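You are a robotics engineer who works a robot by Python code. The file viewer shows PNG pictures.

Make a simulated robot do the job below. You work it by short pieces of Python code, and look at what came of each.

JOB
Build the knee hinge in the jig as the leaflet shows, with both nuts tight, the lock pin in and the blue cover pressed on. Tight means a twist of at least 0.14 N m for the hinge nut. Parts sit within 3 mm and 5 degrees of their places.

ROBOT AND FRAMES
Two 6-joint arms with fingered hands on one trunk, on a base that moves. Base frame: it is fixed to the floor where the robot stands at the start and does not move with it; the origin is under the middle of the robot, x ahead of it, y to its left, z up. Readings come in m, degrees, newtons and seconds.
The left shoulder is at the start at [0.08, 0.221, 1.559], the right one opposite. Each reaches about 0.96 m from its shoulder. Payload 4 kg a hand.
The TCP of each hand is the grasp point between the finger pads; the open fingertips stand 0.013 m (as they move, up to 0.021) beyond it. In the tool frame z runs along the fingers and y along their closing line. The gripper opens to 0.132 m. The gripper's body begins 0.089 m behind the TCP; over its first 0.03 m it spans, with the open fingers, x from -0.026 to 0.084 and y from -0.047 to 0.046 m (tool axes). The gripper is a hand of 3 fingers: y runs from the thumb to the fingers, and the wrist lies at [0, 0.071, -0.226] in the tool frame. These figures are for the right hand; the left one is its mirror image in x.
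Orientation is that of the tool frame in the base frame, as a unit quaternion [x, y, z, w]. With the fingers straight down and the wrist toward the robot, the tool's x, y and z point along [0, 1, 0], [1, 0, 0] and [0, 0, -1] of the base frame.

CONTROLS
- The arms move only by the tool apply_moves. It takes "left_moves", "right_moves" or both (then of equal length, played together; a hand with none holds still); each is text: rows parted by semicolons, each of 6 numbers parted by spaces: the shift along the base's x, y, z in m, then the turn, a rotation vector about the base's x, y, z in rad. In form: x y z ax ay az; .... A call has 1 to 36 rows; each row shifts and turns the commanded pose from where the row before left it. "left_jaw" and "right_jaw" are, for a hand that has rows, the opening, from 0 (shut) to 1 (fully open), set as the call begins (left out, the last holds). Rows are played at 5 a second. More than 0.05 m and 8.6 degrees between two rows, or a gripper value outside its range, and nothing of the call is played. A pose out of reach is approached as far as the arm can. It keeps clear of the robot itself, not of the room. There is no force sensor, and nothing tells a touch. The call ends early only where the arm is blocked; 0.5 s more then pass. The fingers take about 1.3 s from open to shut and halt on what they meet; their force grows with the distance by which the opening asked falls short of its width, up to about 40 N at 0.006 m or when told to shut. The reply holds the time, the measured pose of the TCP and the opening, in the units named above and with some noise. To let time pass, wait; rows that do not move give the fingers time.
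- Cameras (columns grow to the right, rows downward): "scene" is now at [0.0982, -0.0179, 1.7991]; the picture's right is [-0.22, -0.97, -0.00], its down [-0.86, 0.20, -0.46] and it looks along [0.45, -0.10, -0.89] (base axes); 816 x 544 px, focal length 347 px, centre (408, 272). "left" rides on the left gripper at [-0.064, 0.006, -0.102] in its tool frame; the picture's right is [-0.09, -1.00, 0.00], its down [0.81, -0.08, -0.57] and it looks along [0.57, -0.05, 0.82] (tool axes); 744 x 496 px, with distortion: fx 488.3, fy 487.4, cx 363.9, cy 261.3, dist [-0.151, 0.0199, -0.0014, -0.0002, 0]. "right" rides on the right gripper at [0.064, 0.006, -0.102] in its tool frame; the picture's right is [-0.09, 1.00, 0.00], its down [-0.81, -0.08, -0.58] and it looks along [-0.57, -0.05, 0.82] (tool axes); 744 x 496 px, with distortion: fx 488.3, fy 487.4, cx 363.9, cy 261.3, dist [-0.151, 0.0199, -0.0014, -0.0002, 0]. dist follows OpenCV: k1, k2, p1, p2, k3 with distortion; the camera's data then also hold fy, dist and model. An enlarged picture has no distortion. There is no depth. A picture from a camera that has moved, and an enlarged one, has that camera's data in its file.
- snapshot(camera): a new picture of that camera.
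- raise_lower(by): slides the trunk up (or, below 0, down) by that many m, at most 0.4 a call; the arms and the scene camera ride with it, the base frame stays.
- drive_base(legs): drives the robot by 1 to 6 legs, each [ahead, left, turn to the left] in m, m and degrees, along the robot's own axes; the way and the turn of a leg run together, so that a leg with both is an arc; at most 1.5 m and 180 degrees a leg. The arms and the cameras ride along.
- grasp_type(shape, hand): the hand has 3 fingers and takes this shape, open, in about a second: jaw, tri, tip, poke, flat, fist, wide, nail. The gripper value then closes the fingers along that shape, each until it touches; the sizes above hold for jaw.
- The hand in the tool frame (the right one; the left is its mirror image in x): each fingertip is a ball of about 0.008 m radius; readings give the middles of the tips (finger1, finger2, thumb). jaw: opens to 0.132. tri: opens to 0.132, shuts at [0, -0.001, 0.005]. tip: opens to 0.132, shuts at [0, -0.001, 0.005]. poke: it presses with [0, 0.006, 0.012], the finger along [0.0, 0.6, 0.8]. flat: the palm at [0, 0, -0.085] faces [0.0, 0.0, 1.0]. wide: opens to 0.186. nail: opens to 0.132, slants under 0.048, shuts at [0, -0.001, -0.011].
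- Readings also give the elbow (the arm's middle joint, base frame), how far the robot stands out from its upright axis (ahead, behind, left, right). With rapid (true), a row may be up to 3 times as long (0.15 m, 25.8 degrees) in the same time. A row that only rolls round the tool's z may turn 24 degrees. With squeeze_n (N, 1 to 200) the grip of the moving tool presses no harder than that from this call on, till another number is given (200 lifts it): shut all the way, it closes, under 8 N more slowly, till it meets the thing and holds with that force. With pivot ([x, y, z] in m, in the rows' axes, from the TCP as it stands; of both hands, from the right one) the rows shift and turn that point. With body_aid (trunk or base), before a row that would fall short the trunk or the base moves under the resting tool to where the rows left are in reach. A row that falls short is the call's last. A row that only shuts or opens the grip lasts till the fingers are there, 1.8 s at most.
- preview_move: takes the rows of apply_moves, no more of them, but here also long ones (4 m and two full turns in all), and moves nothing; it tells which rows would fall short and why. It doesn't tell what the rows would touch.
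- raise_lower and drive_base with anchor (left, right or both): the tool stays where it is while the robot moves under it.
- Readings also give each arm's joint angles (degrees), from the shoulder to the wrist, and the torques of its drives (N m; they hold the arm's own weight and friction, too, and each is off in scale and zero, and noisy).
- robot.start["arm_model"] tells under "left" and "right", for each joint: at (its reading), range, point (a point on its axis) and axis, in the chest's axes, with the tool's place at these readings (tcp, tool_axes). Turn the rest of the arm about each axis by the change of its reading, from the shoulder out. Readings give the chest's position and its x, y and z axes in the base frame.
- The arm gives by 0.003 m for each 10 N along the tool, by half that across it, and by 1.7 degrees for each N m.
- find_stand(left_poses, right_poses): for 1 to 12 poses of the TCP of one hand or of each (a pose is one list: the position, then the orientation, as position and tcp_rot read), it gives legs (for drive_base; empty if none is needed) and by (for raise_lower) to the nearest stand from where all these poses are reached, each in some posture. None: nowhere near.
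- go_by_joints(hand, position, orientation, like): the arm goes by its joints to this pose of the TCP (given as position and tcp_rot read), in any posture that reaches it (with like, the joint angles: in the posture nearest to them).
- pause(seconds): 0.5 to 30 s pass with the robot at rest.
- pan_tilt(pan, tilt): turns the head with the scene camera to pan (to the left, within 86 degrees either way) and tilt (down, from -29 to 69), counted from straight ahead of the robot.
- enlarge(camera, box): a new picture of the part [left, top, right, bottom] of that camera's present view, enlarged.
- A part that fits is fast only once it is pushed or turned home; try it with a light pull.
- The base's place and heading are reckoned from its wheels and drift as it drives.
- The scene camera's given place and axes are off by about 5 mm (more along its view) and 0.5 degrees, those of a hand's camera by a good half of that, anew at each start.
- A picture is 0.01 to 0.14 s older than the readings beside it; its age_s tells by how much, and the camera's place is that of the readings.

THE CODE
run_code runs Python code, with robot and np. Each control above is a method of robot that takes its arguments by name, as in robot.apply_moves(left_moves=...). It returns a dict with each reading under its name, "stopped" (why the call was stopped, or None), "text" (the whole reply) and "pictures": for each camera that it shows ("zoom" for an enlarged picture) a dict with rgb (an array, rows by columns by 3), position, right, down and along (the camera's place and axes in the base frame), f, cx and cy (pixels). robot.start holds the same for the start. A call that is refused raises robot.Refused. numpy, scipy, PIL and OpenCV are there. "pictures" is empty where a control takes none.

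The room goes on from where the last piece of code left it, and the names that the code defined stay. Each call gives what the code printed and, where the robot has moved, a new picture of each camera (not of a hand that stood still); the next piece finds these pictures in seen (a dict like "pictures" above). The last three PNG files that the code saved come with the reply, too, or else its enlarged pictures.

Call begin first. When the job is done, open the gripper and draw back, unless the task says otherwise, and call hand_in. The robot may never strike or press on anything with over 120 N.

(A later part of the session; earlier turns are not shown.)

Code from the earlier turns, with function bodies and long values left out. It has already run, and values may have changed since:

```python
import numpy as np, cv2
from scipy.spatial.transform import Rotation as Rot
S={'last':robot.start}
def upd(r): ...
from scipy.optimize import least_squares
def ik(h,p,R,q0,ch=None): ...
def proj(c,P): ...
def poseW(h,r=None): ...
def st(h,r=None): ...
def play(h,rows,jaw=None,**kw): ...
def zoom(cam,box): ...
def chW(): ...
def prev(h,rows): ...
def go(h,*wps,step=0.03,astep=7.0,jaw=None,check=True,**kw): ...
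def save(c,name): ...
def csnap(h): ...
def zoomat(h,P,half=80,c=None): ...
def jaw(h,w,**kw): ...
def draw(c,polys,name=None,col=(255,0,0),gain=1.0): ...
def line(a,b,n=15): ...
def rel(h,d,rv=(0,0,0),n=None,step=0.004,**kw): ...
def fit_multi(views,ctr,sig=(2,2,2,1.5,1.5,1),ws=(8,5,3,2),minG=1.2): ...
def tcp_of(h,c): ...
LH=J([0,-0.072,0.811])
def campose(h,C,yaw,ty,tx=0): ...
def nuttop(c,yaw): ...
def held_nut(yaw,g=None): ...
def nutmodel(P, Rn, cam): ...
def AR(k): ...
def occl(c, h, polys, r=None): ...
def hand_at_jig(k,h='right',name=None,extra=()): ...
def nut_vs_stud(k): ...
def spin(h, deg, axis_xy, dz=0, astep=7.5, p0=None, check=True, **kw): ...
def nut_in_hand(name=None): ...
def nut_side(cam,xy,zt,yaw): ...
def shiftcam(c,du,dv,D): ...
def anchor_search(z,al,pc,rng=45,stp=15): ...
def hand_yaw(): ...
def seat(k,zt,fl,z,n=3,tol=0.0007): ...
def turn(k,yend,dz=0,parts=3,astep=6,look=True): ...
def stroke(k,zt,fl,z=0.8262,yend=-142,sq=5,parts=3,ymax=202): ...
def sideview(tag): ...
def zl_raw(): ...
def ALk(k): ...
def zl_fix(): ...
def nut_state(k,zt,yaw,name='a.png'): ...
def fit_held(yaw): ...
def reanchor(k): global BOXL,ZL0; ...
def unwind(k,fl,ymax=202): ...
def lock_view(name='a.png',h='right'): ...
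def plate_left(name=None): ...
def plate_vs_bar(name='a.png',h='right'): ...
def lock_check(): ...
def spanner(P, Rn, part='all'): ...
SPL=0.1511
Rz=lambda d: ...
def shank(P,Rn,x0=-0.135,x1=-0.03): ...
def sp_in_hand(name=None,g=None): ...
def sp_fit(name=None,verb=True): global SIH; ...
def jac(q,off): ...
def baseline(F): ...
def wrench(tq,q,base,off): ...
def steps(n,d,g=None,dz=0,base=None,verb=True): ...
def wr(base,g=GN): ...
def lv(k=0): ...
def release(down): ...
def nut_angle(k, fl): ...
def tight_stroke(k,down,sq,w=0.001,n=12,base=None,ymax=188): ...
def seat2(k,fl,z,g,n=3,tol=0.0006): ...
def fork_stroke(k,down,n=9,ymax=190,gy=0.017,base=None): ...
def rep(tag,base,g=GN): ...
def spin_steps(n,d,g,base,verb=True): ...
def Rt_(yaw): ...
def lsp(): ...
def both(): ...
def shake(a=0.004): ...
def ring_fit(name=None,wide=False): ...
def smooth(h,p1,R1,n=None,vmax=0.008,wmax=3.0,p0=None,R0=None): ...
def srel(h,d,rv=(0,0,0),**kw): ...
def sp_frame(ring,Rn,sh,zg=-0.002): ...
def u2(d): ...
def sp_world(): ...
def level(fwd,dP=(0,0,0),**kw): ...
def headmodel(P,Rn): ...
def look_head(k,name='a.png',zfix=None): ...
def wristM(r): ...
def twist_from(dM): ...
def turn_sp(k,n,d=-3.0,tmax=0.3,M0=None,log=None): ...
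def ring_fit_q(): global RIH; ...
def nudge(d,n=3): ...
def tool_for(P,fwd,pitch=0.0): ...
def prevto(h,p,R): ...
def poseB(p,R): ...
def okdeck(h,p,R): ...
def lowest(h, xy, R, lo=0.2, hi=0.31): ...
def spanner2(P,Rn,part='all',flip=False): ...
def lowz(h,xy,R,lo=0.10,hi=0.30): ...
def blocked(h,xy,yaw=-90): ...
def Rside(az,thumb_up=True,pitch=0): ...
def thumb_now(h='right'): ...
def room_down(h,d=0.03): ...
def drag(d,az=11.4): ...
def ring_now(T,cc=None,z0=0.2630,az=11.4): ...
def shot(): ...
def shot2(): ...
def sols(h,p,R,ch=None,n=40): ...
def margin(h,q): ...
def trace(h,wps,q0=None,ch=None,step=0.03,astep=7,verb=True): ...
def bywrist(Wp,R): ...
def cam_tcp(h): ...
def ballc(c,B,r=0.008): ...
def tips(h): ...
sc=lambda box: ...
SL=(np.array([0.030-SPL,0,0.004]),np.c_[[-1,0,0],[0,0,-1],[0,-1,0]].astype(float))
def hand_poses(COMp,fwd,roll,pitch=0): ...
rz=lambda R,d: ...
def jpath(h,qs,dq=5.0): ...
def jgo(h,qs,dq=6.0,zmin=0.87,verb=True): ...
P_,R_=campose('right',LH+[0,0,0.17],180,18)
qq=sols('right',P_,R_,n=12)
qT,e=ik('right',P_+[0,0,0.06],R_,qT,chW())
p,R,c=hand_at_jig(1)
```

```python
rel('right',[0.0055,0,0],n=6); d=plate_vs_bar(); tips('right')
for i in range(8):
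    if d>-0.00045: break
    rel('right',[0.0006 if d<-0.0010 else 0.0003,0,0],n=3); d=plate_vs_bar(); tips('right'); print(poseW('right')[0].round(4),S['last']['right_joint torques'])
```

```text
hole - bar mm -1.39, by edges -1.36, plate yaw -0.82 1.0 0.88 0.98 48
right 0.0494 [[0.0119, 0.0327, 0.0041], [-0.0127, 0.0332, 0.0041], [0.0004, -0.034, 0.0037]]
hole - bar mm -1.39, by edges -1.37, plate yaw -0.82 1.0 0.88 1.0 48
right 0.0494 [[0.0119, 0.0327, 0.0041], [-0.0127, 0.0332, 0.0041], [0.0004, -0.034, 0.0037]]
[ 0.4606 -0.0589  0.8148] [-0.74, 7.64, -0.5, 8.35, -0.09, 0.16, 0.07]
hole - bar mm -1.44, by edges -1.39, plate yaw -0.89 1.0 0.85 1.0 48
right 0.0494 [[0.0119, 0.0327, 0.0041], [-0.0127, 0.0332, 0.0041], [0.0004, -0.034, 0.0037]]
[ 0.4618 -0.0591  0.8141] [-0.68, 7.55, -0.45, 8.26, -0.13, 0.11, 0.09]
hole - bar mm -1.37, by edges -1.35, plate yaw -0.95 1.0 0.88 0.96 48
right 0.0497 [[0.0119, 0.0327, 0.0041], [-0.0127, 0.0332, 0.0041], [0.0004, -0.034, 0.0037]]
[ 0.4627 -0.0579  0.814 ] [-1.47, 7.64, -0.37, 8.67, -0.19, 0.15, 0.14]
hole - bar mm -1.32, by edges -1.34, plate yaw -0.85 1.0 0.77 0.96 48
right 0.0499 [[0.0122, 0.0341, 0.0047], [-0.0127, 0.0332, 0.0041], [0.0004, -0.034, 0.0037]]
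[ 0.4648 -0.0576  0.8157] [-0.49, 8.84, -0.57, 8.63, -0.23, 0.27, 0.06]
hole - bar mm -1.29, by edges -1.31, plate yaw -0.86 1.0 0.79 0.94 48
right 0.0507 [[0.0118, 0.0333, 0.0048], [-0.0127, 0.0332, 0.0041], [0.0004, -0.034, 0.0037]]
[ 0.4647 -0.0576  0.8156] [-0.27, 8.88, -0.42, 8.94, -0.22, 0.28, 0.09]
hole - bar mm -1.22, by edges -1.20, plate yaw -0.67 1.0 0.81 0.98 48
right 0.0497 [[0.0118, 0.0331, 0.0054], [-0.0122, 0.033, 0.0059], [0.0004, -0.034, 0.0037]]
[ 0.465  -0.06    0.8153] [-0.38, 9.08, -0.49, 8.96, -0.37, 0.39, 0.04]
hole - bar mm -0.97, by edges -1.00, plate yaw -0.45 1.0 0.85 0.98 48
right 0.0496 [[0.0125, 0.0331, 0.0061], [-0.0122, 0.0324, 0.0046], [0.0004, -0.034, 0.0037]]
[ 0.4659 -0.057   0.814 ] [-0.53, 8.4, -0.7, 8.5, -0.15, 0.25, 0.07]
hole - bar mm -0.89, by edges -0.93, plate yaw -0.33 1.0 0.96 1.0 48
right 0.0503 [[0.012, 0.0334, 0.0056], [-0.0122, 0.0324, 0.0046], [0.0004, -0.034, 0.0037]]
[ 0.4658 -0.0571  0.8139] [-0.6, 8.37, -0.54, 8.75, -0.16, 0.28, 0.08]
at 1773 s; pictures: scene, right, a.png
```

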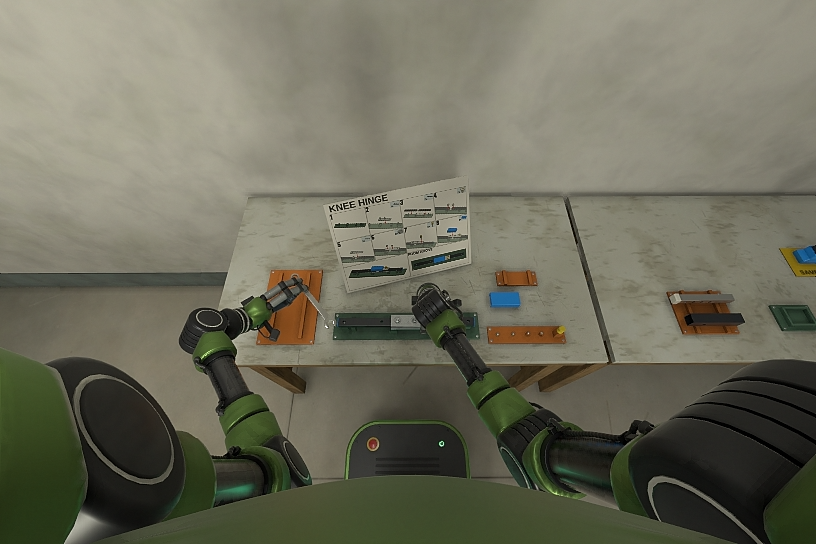

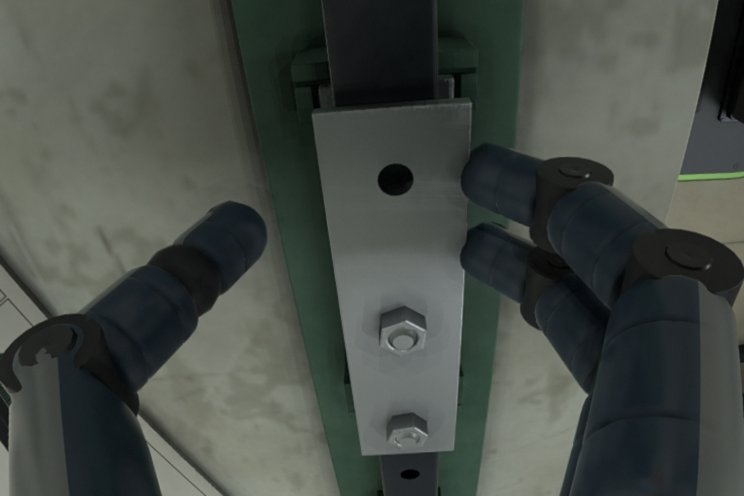

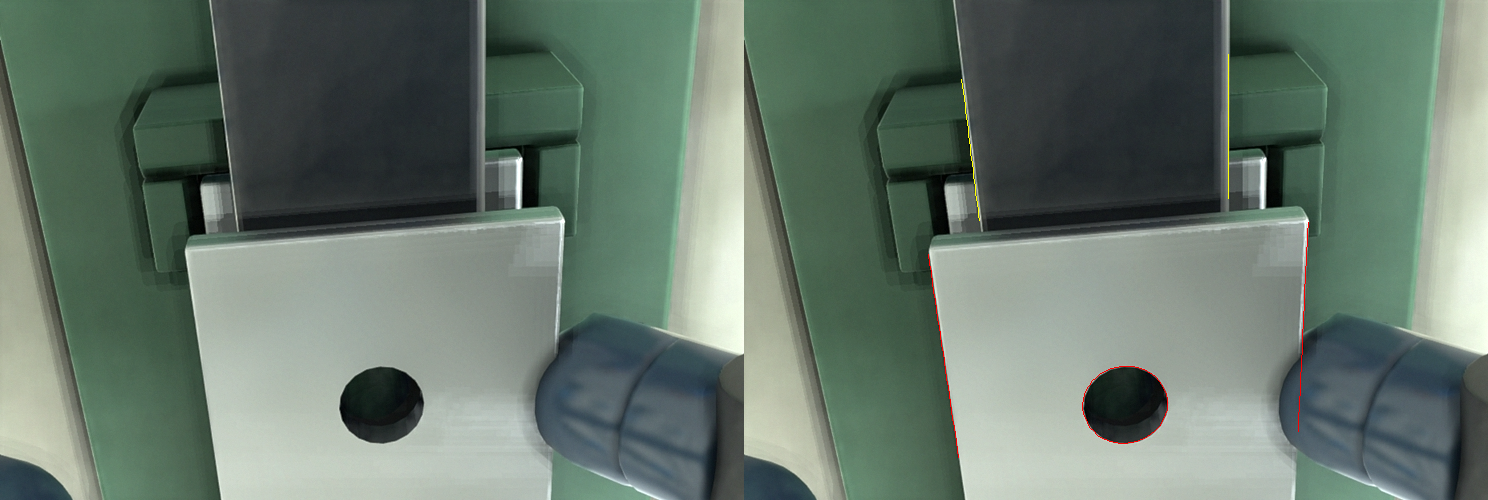

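```python
for i in range(8):
    if d>-0.00028: break
    rel('right',[0.0003,0,0],n=3); d=plate_vs_bar(); print(poseW('right')[0].round(4),S['last']['right_joint torques'][4:])
rel('right',[-0.006,0,0],n=4); d=plate_vs_bar('b.png'); rel('right',[0,0,0.04],step=0.008)
z,top=lock_check()
```

```text
hole - bar mm -0.84, by edges -0.86, plate yaw -0.38 1.0 0.89 0.98 48
[ 0.4663 -0.0575  0.8142] [-0.32, 0.32, 0.03]
hole - bar mm -0.79, by edges -0.85, plate yaw -0.15 1.0 0.89 0.98 48
[ 0.4665 -0.0586  0.8145] [-0.31, 0.48, 0.05]
hole - bar mm -0.71, by edges -0.71, plate yaw -0.44 1.0 0.94 1.0 48
[ 0.4668 -0.0579  0.8149] [-0.2, 0.67, 0.11]
hole - bar mm -0.65, by edges -0.67, plate yaw -0.21 1.0 0.89 1.0 48
[ 0.4666 -0.0577  0.8151] [-0.21, 0.73, 0.1]
hole - bar mm -0.61, by edges -0.65, plate yaw -0.15 1.0 0.85 1.0 48
[ 0.4667 -0.0576  0.8152] [-0.26, 0.78, 0.15]
hole - bar mm -0.54, by edges -0.60, plate yaw -0.03 1.0 0.96 1.0 48
[ 0.4666 -0.0582  0.8154] [-0.49, 0.76, 0.09]
hole - bar mm -0.51, by edges -0.54, plate yaw -0.14 1.0 0.85 1.0 48
[ 0.4671 -0.0579  0.8155] [-0.41, 0.84, 0.13]
hole - bar mm -0.38, by edges -0.42, plate yaw -0.08 1.0 0.91 1.0 48
[ 0.4671 -0.058   0.8154] [-0.47, 0.95, 0.15]
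hole - bar mm -0.53, by edges -0.50, plate yaw -0.37 1.0 0.81 0.96 48
top hole [ 0.4569 -0.0707  0.811 ] 0.53 cam [-0.0005  0.0009  0.1703]
at 1789 s; pictures: scene, right, b.png, a.png
```

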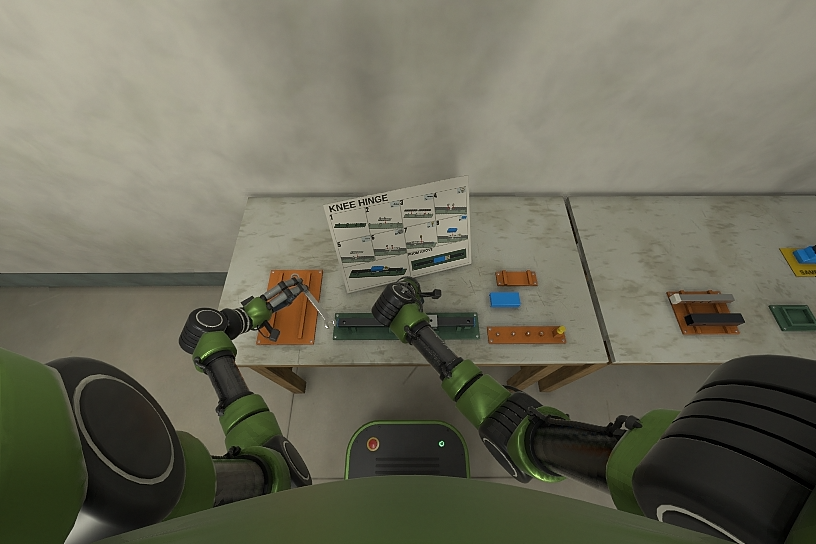

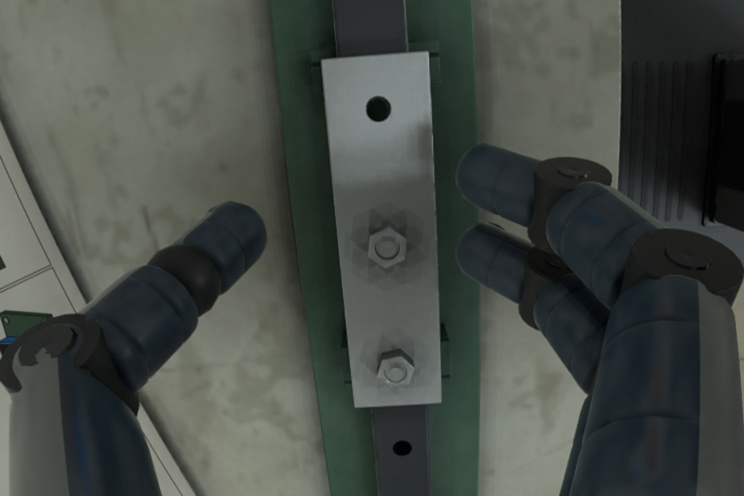

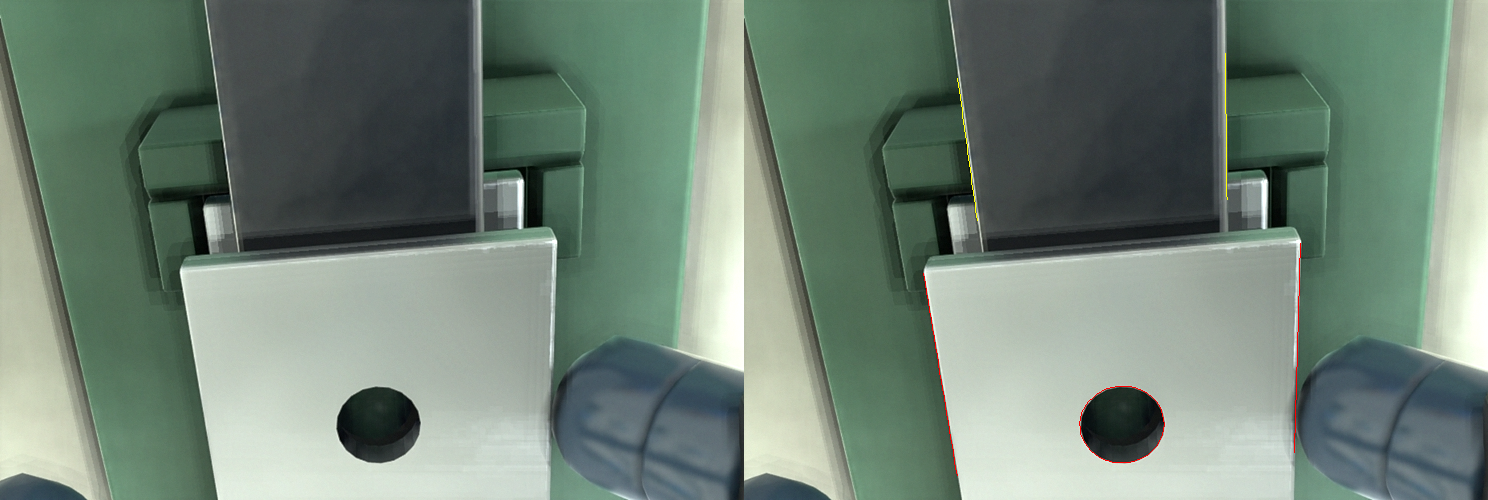

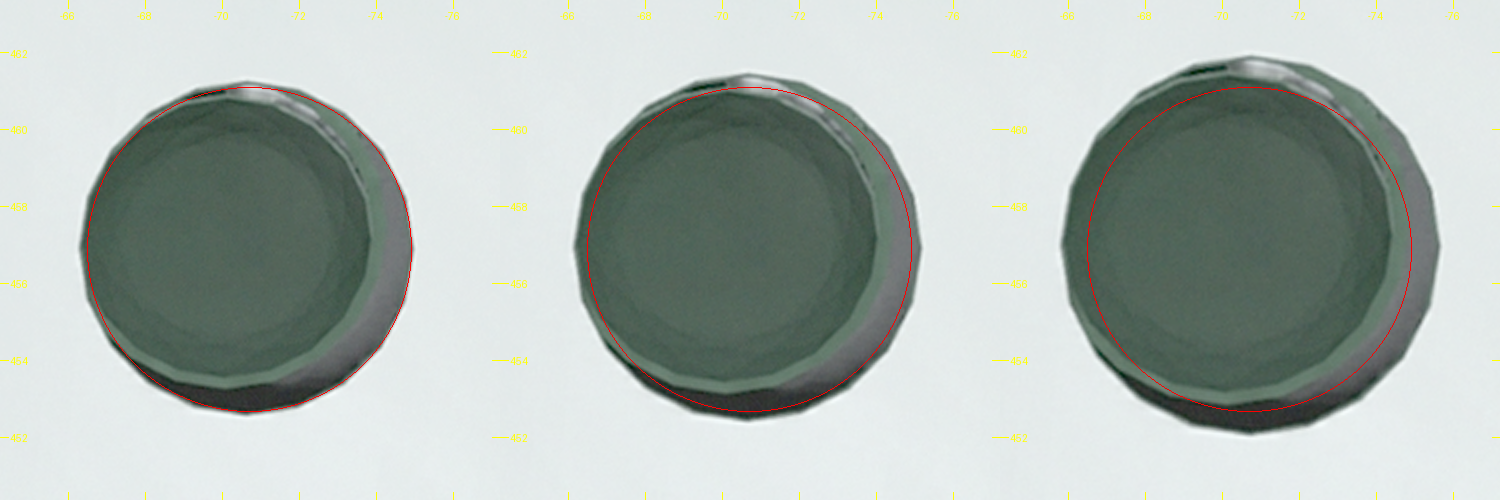

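```python
srel('right',[0,-0.03,0.07],vmax=0.015)
(pL,RLh),(pR,RRh)=hand_poses([0.47,0.0,0.90],8,30)
qT,e=ik('right',pR-RRh[:,2]*0.10+[0,-0.05,0],RRh,[-5,3,0,77,76,-83,82],chW()); print(qT.round(0),e)
jgo('right',[[-12,-5,0,100,0,-85,-20],qT]); st('right')
upd(robot.grasp_type(shape='nail',hand='right')); jaw('right',0.04,squeeze_n=5); tips('right'); tips('left')
qT2,e=ik('left',pL+[0,0.03,0.03],RLh,[10,-5,0,80,94,-95,70],chW()); print(qT2.round(0),e)
rows,F=jpath('left',[[25,-8,0,95,62,-85,-15],qT2],dq=4)
for p,R,pts in F[::4]: print(p.round(3),'head',(p+R@SL[0]).round(3),'z',R[:,2].round(2))
```

```text
[   7.    7.    0.   85.   70. -105.   87.] 1.8948842664942893e-12
rows 40 min z 0.919 max X 0.542 Y -0.112 -0.025
right p [ 0.4793 -0.0998  0.9828] yaw -82.0 z [-0.073  0.49  -0.868] w 0.0501 q [6.7, 7.0, 0.0, 85.5, 69.7, -105.1, 87.2] t 1800.3
right 0.0401 [[0.0116, 0.0275, -0.0106], [-0.0121, 0.0283, -0.0112], [0.0, -0.0292, -0.0116]]
left 0.0 [[-0.0117, 0.0072, 0.0052], [0.0117, 0.008, 0.0055], [-0.0001, -0.0097, 0.0045]]
[  6.  -4.   0.  70. 100. -92.  66.] 2.0022538371409157e-10
[0.483 0.271 0.981] head [0.395 0.192 0.958] z [ 0.65 -0.74 -0.15]
[0.504 0.264 1.   ] head [0.427 0.171 1.001] z [ 0.74 -0.67 -0.07]
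[0.522 0.258 1.013] head [0.458 0.159 1.042] z [ 0.81 -0.58 -0.04]
[0.536 0.251 1.021] head [0.488 0.154 1.076] z [ 0.87 -0.49 -0.04]
[0.545 0.243 1.023] head [0.517 0.155 1.102] z [ 0.9  -0.42 -0.09]
[0.55  0.231 1.021] head [0.543 0.159 1.117] z [ 0.91 -0.37 -0.17]
[0.548 0.208 1.004] head [0.566 0.158 1.113] z [ 0.89 -0.37 -0.28]
[0.537 0.172 0.976] head [0.584 0.149 1.085] z [ 0.81 -0.43 -0.4 ]
[0.515 0.132 0.952] head [0.592 0.132 1.046] z [ 0.68 -0.53 -0.51]
[0.485 0.091 0.936] head [0.586 0.105 1.001] z [ 0.5  -0.65 -0.57]
[0.449 0.052 0.929] head [0.565 0.07  0.958] z [ 0.29 -0.78 -0.56]
at 1804 s; pictures: scene, right
```

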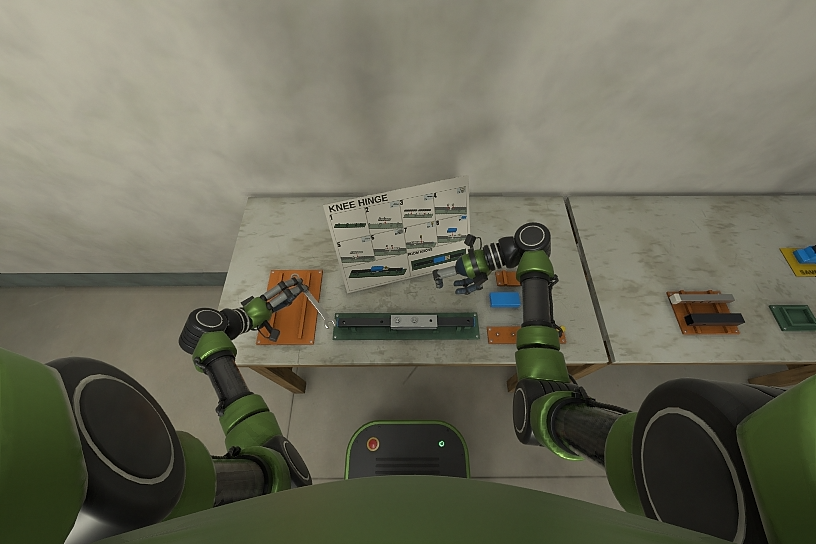

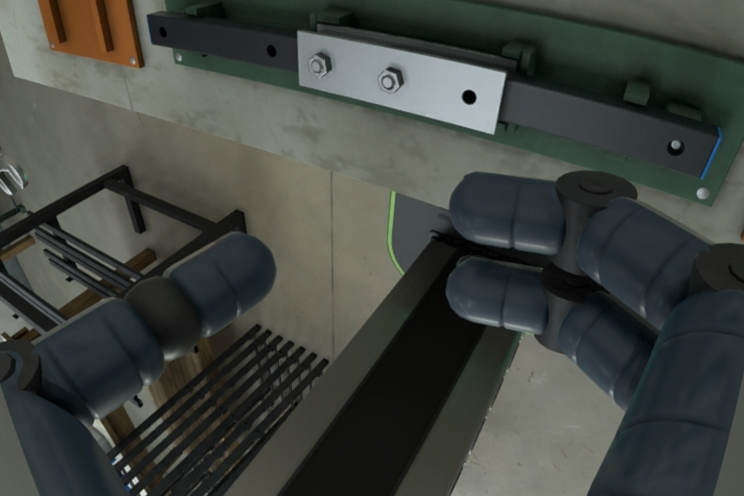

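```python
jgo('left',[[25,-8,0,95,62,-85,-15],qT2],dq=3.2); tips('left'); st('left')
smooth('left',pL,RLh,vmax=0.005); tips('left'); st('left')
smooth('right',pR-RRh[:,2]*0.045,RRh,vmax=0.008); st('right'); upd(robot.pause(seconds=0.5))
cl=csnap('left'); p,R=tcp_of('left',cl); Ps=p+R@SL[0]; Rs=R@SL[1]
cr=csnap('right'); save(draw(cr,spanner(Ps,Rs)+[line(Ps,Ps-Rs[:,0]*SPL,20)],gain=1.3),'a.png')
```

```text
rows 53 min z 0.929 max X 0.551 Y 0.026 0.271
left 0.0001 [[-0.0117, 0.0072, 0.0052], [0.0117, 0.008, 0.0055], [-0.0001, -0.0097, 0.0045]]
left p [0.4215 0.0249 0.9315] yaw 97.6 z [ 0.123 -0.861 -0.493] w 0.0001 q [6.2, -4.0, 0.0, 69.8, 100.3, -92.4, 65.4] t 1816.1
left 0.0 [[-0.0117, 0.0072, 0.0052], [0.0117, 0.008, 0.0055], [-0.0001, -0.0097, 0.0045]]
left p [ 0.4193 -0.0052  0.9026] yaw 98.0 z [ 0.125 -0.856 -0.502] w 0.0 q [0.7, -1.8, 0.0, 62.1, 102.3, -88.3, 59.1] t 1819.2
right p [ 0.4741 -0.0216  0.9353] yaw -82.4 z [-0.074  0.494 -0.866] w 0.04 q [-4.0, 6.6, 0.0, 78.2, 69.6, -92.0, 84.0] t 1823.4
at 1824 s; pictures: scene, right, left, a.png
```

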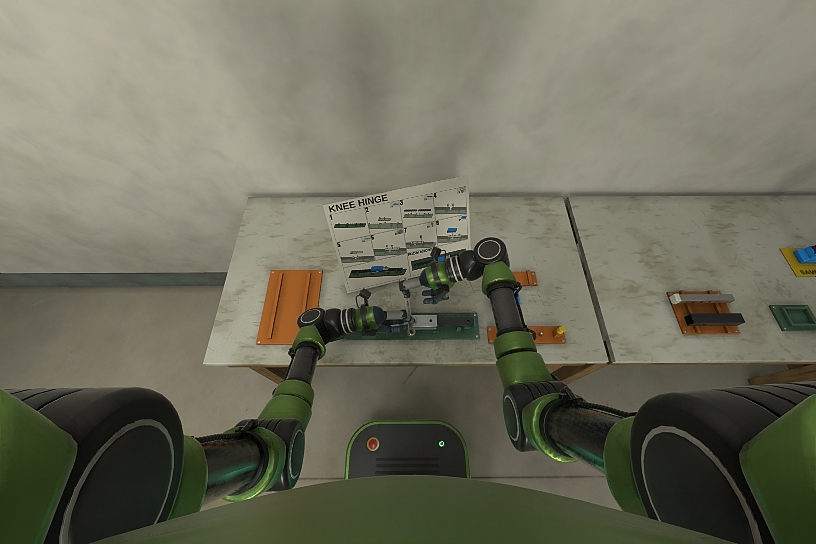

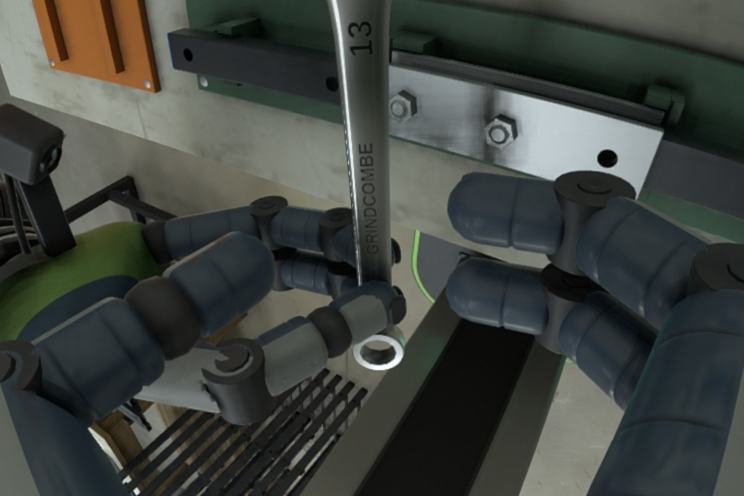

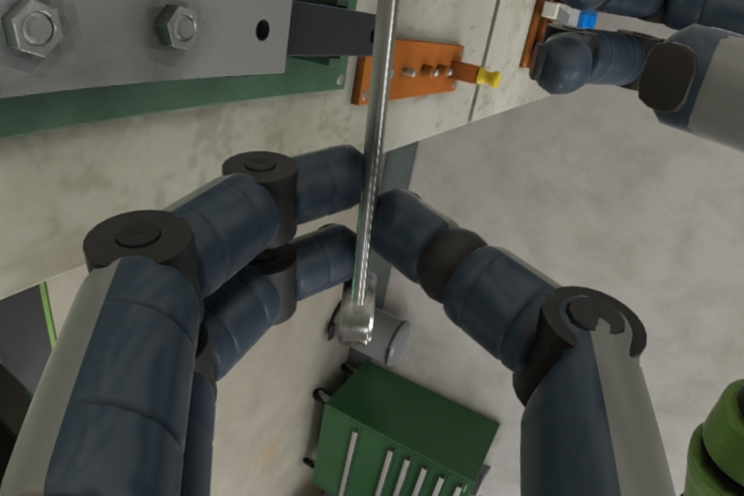

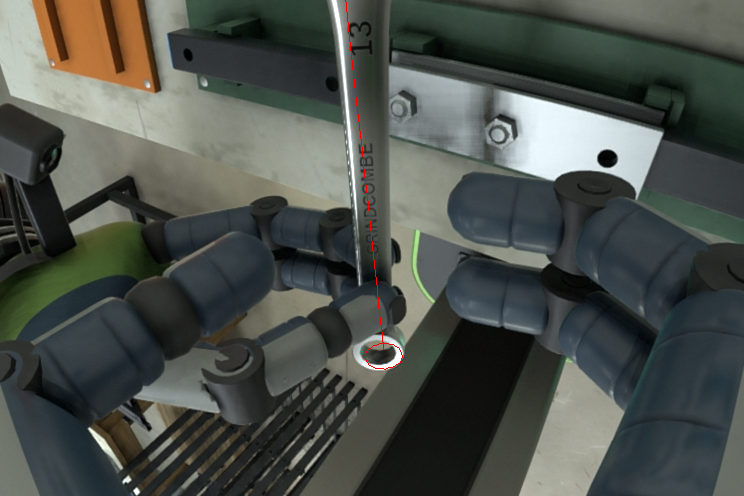

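```python
smooth('right',pR+RRh@[0.035,0,-0.05],RRh,vmax=0.008); upd(robot.pause(seconds=0.5))
cr=csnap('right'); zr_=zoomat('right',Ps-Rs[:,0]*SPL,62,cr); zh_=zoomat('right',Ps,62,cr)
for z in (zr_,zh_): z['position']=cr['position']
save(np.hstack([draw(zr_,spanner(Ps,Rs,'ring'),gain=1.3),draw(zh_,spanner(Ps,Rs,'head'),gain=1.3)]),'a.png')
```

```text
at 1826 s; pictures: scene, right, a.png
```

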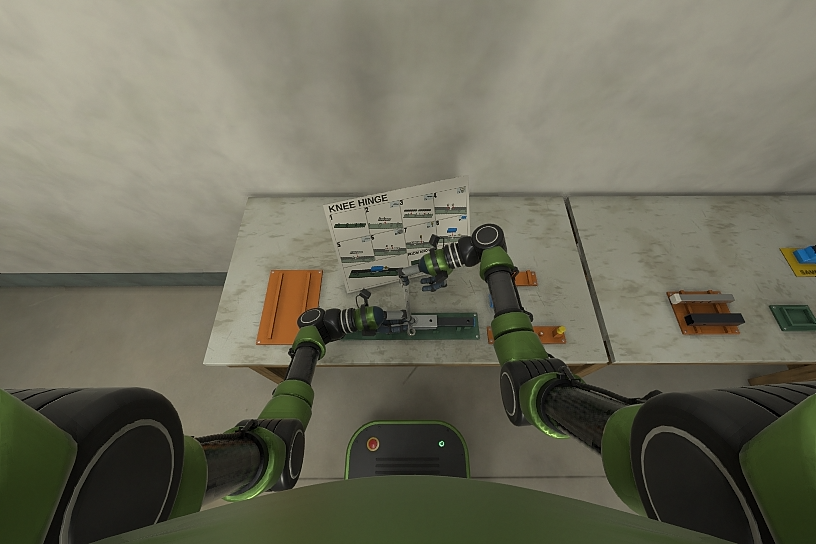

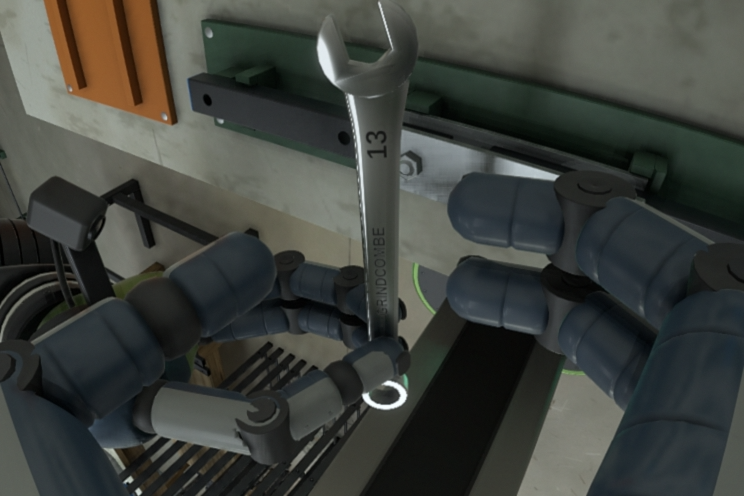

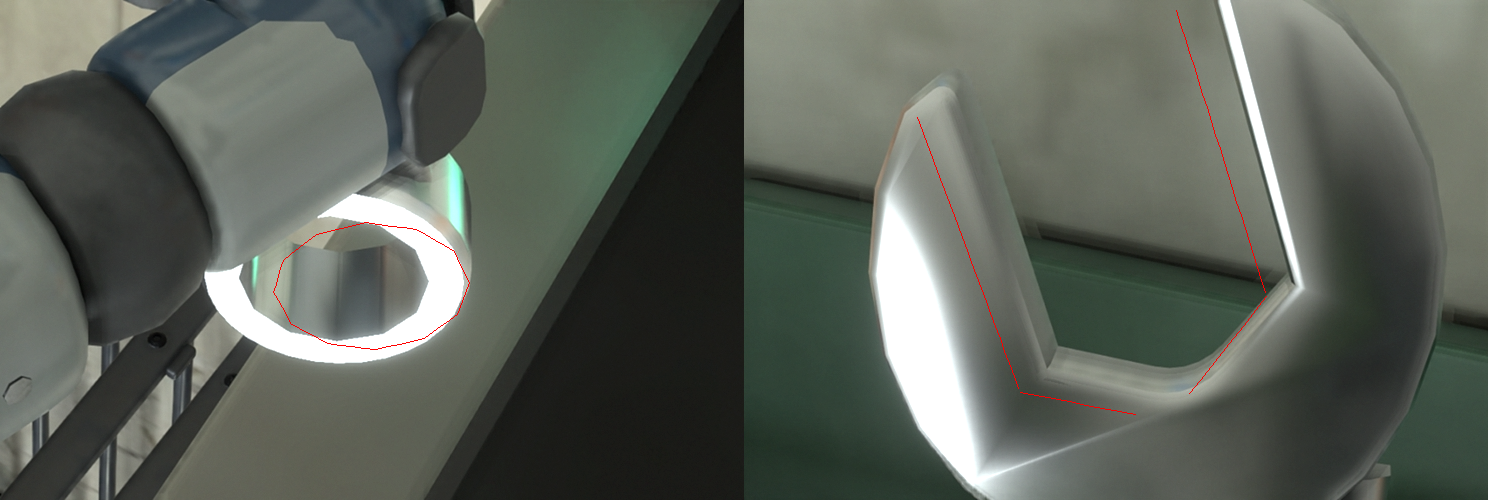

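```python
u15=u2(15); v15=np.array([-u15[1],u15[0],0]); zt=np.array([0,0,0.0027])
mp=[zt+v15*0.00675-u15*0.0038,zt-v15*0.00675-u15*0.0038,np.array([-SPL,0,0.0042])]; ob=[(zh_,(303,377)),(zh_,(552,288)),(zr_,(334,279))]
def f(x):
    R=Rot.from_rotvec(x[3:]).as_matrix()@Rs; P=Ps+x[:3]
    return np.r_[np.concatenate([(proj(c,P+R@m)-np.array(uv))/2 for m,(c,uv) in zip(mp,ob)]),x[:3]/0.003,x[3:]/np.radians(2)]
s=least_squares(f,np.zeros(6),x_scale=1e-3); print(s.x[:3]*1000,np.degrees(s.x[3:]),s.fun.round(1))
Ps2=Ps+s.x[:3]; Rs2=Rot.from_rotvec(s.x[3:]).as_matrix()@Rs
x,tf,info=fit_multi([(zr_,spanner(Ps2,Rs2,'ring')),(zh_,spanner(Ps2,Rs2,'head'))],Ps2-Rs2[:,0]*0.07,sig=(1.5,1.5,1.5,2,1,1),ws=(4,3,2),minG=0.8); print(x[:3]*1000,np.degrees(x[3:]),info)
Ps3=tf([[Ps2]])[0][0]; Rs3=Rot.from_rotvec(x[3:]).as_matrix()@Rs2
print('in the left tool',(R.T@(Ps3-p)*1000).round(1),(R.T@Rs3).round(3))
CM=Ps3-Rs3[:,0]*0.0707; RRt=Rs3@np.diag([1,-1,-1.]); pRt=CM+RRt@[0,0,0.003]
pc,Rc=cam_tcp('right'); pr_,Rr_=poseW('right'); dR=RRt@Rc.T
smooth('right',pRt+RRt@[0,0,-0.015]+(pr_-pc),dR@Rr_,vmax=0.006); jaw('right',0.02); upd(robot.pause(seconds=0.5))
pc,Rc=cam_tcp('right'); print('COM in the right tool',(Rc.T@(CM-pc)*1000).round(1),(Rc.T@Rs3).round(3)); tips('right')
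cr=csnap('right'); save(draw(cr,spanner(Ps3,Rs3)+[line(Ps3,Ps3-Rs3[:,0]*SPL,20)],gain=1.3),'a.png')
save(zoom('left',[290,0,530,160]),'b.png')
```

```text
[ 0.4316 -1.0616 -1.2602] [ 0.35    0.8437 -1.5208] [-0.2 -0.2  0.1  0.2  0.1  0.   0.1 -0.4 -0.4  0.2  0.4 -0.8]
[ 1.4703 -1.1629  2.2258] [-1.4477 -1.1824 -0.4324] {'n': 103, 'inl': 0.75, 'sd': array([0.16, 0.16, 0.27, 0.77, 0.18, 0.08])}
in the left tool [-122.7   -3.4    5.5] [[-0.999 -0.028  0.02 ]
 [-0.021  0.019 -1.   ]
 [ 0.028 -0.999 -0.02 ]]
COM in the right tool [-1.  -0.1 13.7] [[ 1.    -0.    -0.001]
 [-0.    -1.     0.005]
 [-0.001 -0.005 -1.   ]]
right 0.0197 [[0.0119, 0.0182, -0.0111], [-0.0115, 0.0172, -0.0112], [0.0004, -0.0189, -0.0125]]
at 1831 s; pictures: scene, right, a.png, b.png
```

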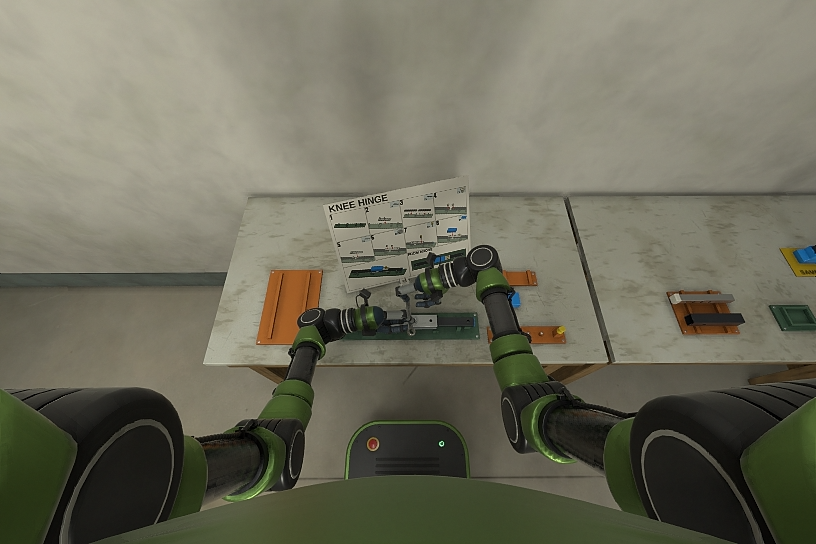

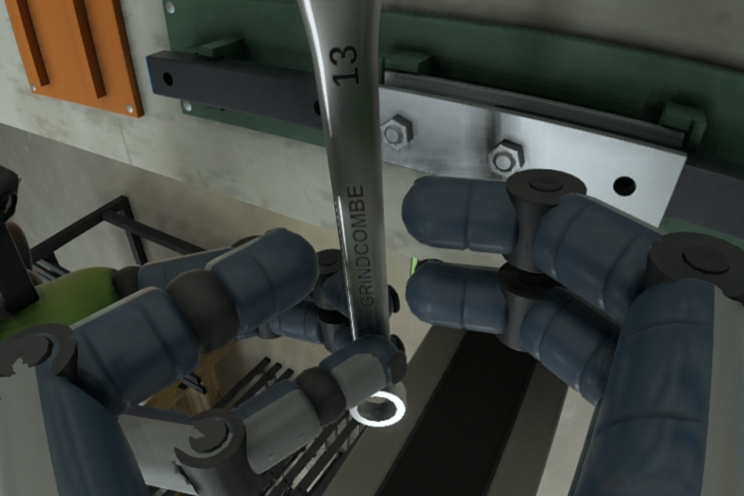

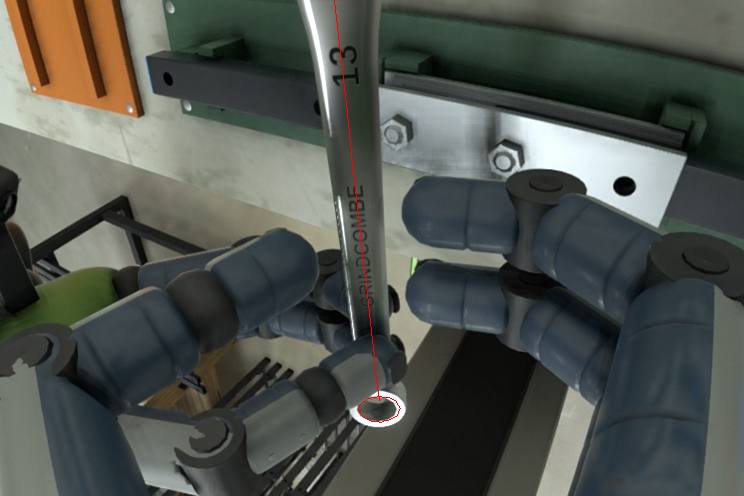

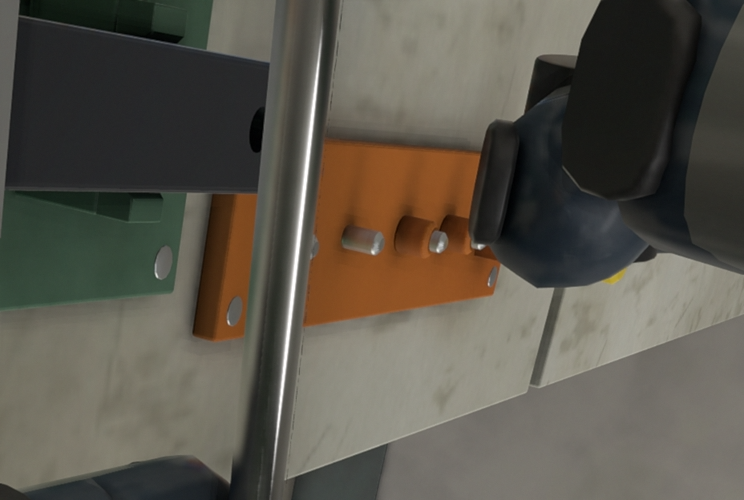

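```python
srel('right',Rc@[-0.0007,0,0.0168],vmax=0.003); upd(robot.pause(seconds=0.5)); print(S['ok'])
pc,Rc=cam_tcp('right'); print('COM in the right tool',(Rc.T@(CM-pc)*1000).round(1)); tips('right')
cr=csnap('right'); save(draw(cr,spanner(Ps3,Rs3)+[line(Ps3,Ps3-Rs3[:,0]*SPL,20)],gain=1.3),'a.png')
save(zoom('left',[290,0,530,160]),'b.png')
```

```text
True
COM in the right tool [ 0.2  1.4 -3.4]
right 0.0197 [[0.0119, 0.0182, -0.0111], [-0.0115, 0.0172, -0.0112], [0.0004, -0.0189, -0.0125]]
at 1833 s; pictures: scene, right, a.png, b.png
```

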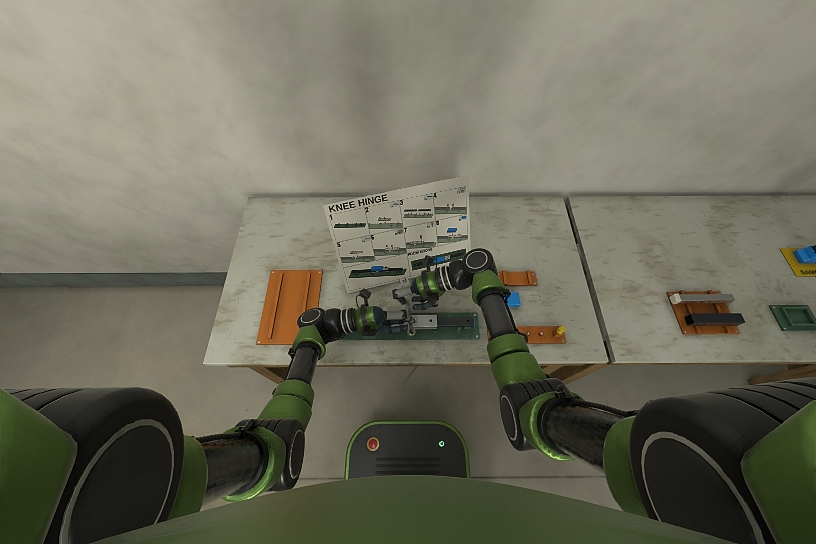

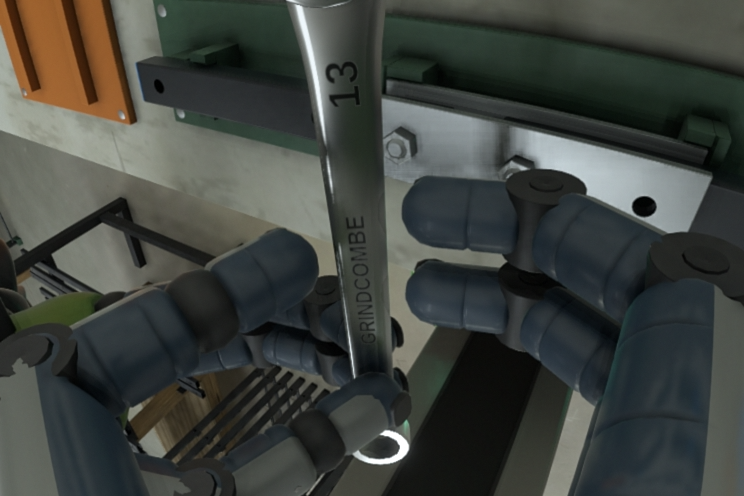

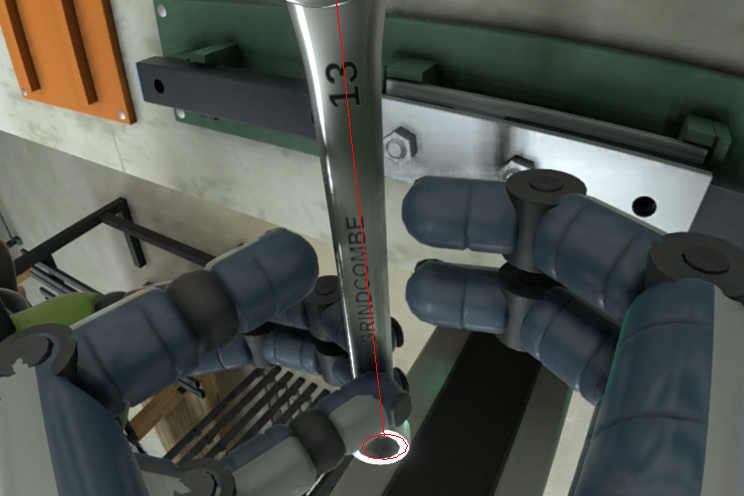

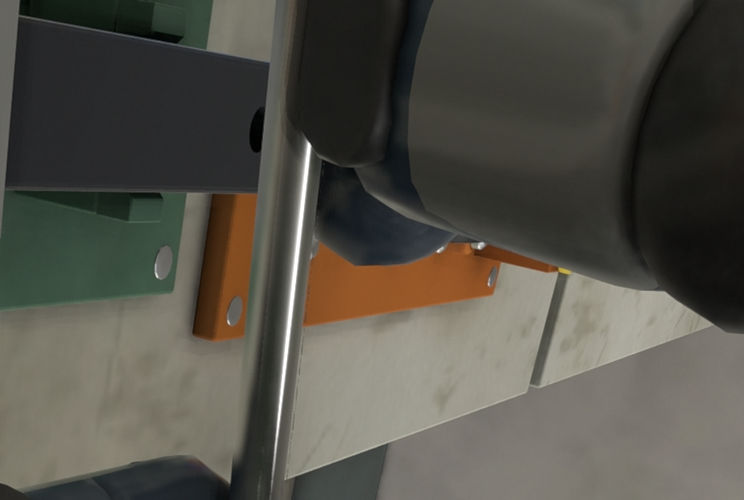

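```python
rel('right',Rc@[0,0.0008,0.001],n=3); upd(robot.pause(seconds=0.5)); pc,Rc=cam_tcp('right'); print('COM in the right tool',(Rc.T@(CM-pc)*1000).round(1))
ims=[zoom('left',[290,0,530,160])['rgb']]
jaw('right',0.016)
for sq in (5,9,14):
    jaw('right',0.0,squeeze_n=sq); upd(robot.pause(seconds=0.8)); tips('right'); ims.append(zoom('left',[290,0,530,160])['rgb'])
tips('left'); save(np.vstack([np.hstack(ims[:2]),np.hstack(ims[2:])]),'a.png')
```

```text
COM in the right tool [ 0.6 -0.5 -4.3]
right 0.0032 [[0.0117, 0.0103, -0.0106], [-0.0119, 0.0091, -0.0104], [-0.0001, -0.0113, -0.0117]]
right 0.0032 [[0.0119, 0.0102, -0.0102], [-0.0119, 0.0091, -0.0104], [-0.0001, -0.0113, -0.0117]]
right 0.0032 [[0.0119, 0.0102, -0.0102], [-0.0119, 0.0091, -0.0104], [-0.0001, -0.0113, -0.0117]]
left 0.0002 [[-0.0117, 0.0072, 0.0052], [0.0117, 0.008, 0.0055], [-0.0001, -0.0097, 0.0045]]
at 1840 s; pictures: scene, right, a.png
```

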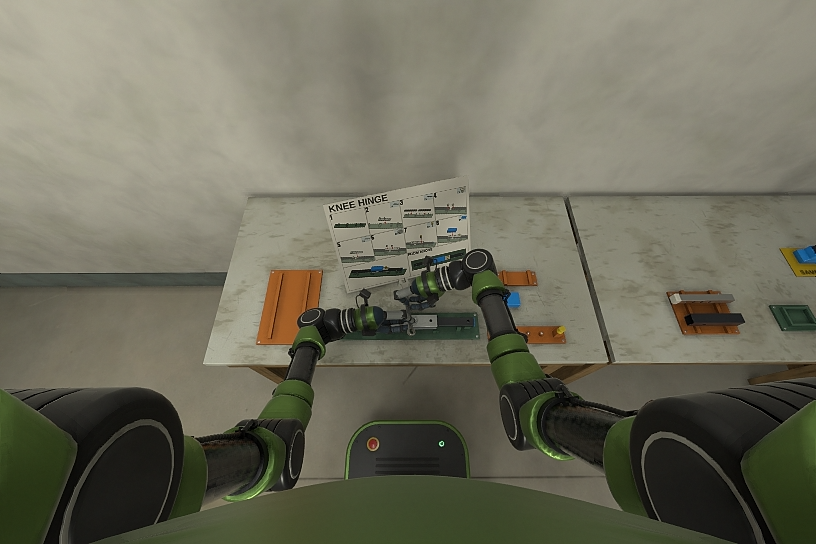

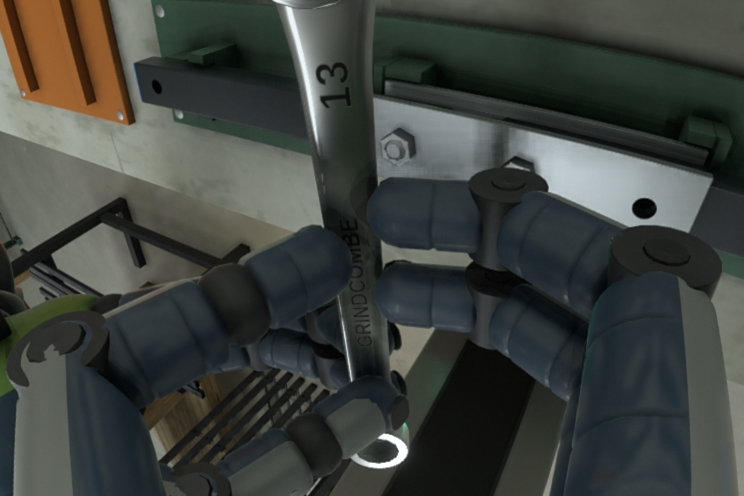

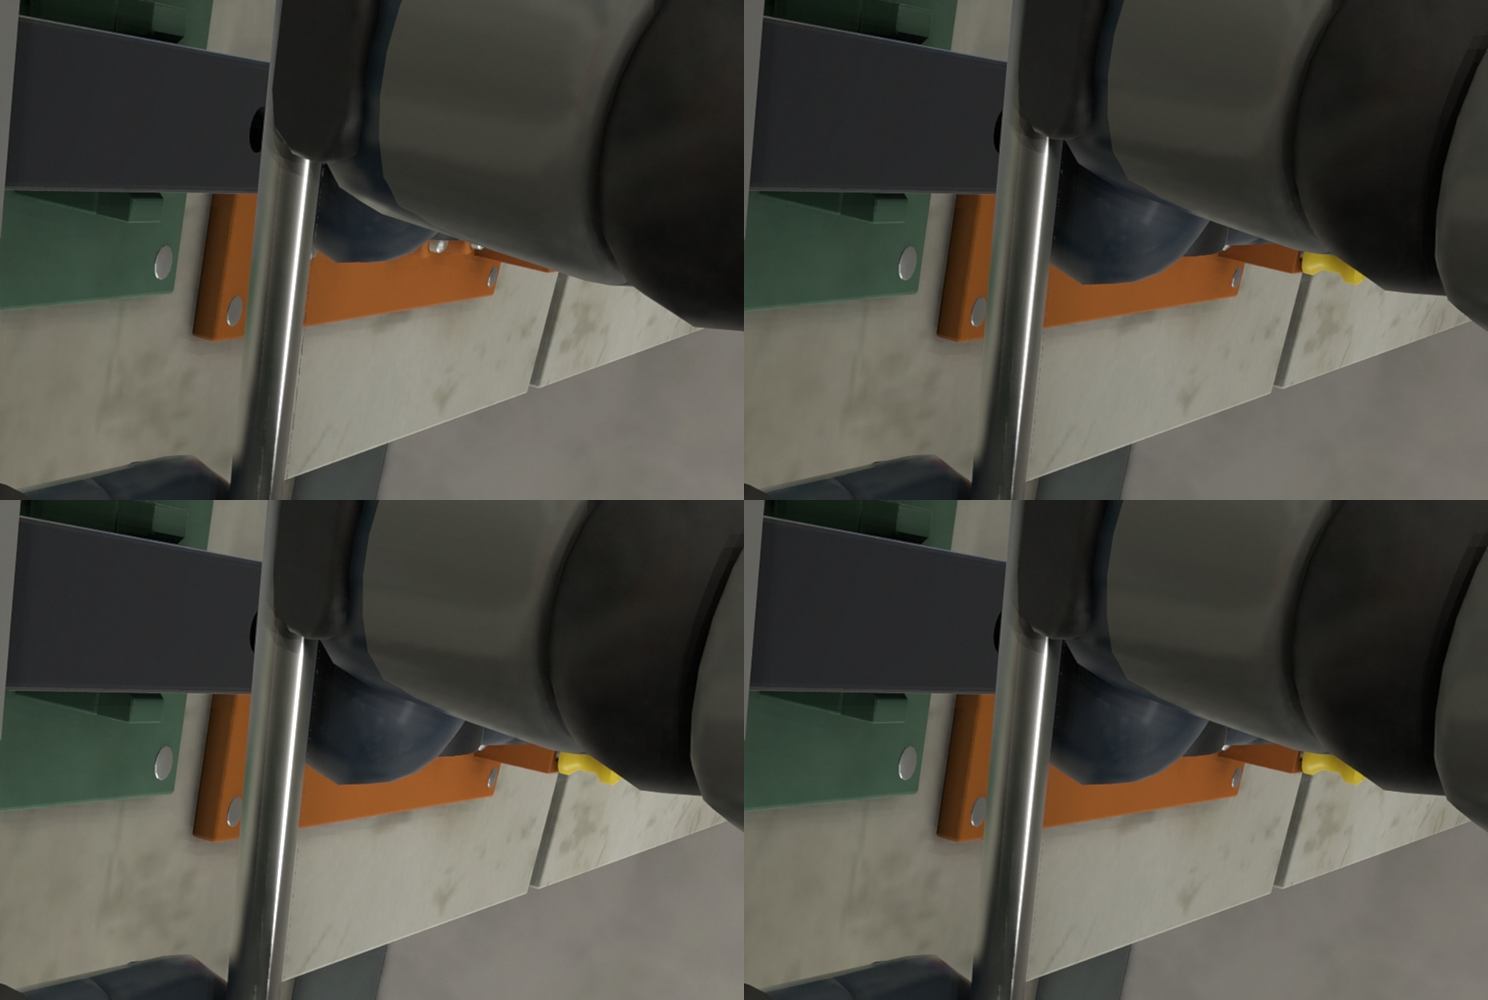

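```python
jaw('left',0.007,squeeze_n=14); upd(robot.pause(seconds=2)); tips('left'); tips('right')
a=csnap('left')['rgb']; b=csnap('right')['rgb']; c_=zoom('left',[290,0,530,160])['rgb']
upd(robot.pause(seconds=3)); d_=zoom('left',[290,0,530,160])['rgb']; tips('right')
save(np.vstack([np.hstack([a,b]),np.hstack([c_,d_])]),'a.png')
```

```text
left 0.0077 [[-0.0119, 0.0112, 0.0045], [0.0119, 0.0114, 0.0051], [0.0, -0.0118, 0.0038]]
right 0.0028 [[0.0119, 0.0102, -0.0102], [-0.0119, 0.0091, -0.0104], [-0.0001, -0.0113, -0.0117]]
right 0.0028 [[0.0119, 0.0102, -0.0102], [-0.0119, 0.0091, -0.0104], [-0.0001, -0.0113, -0.0117]]
at 1846 s; pictures: scene, left, a.png
```

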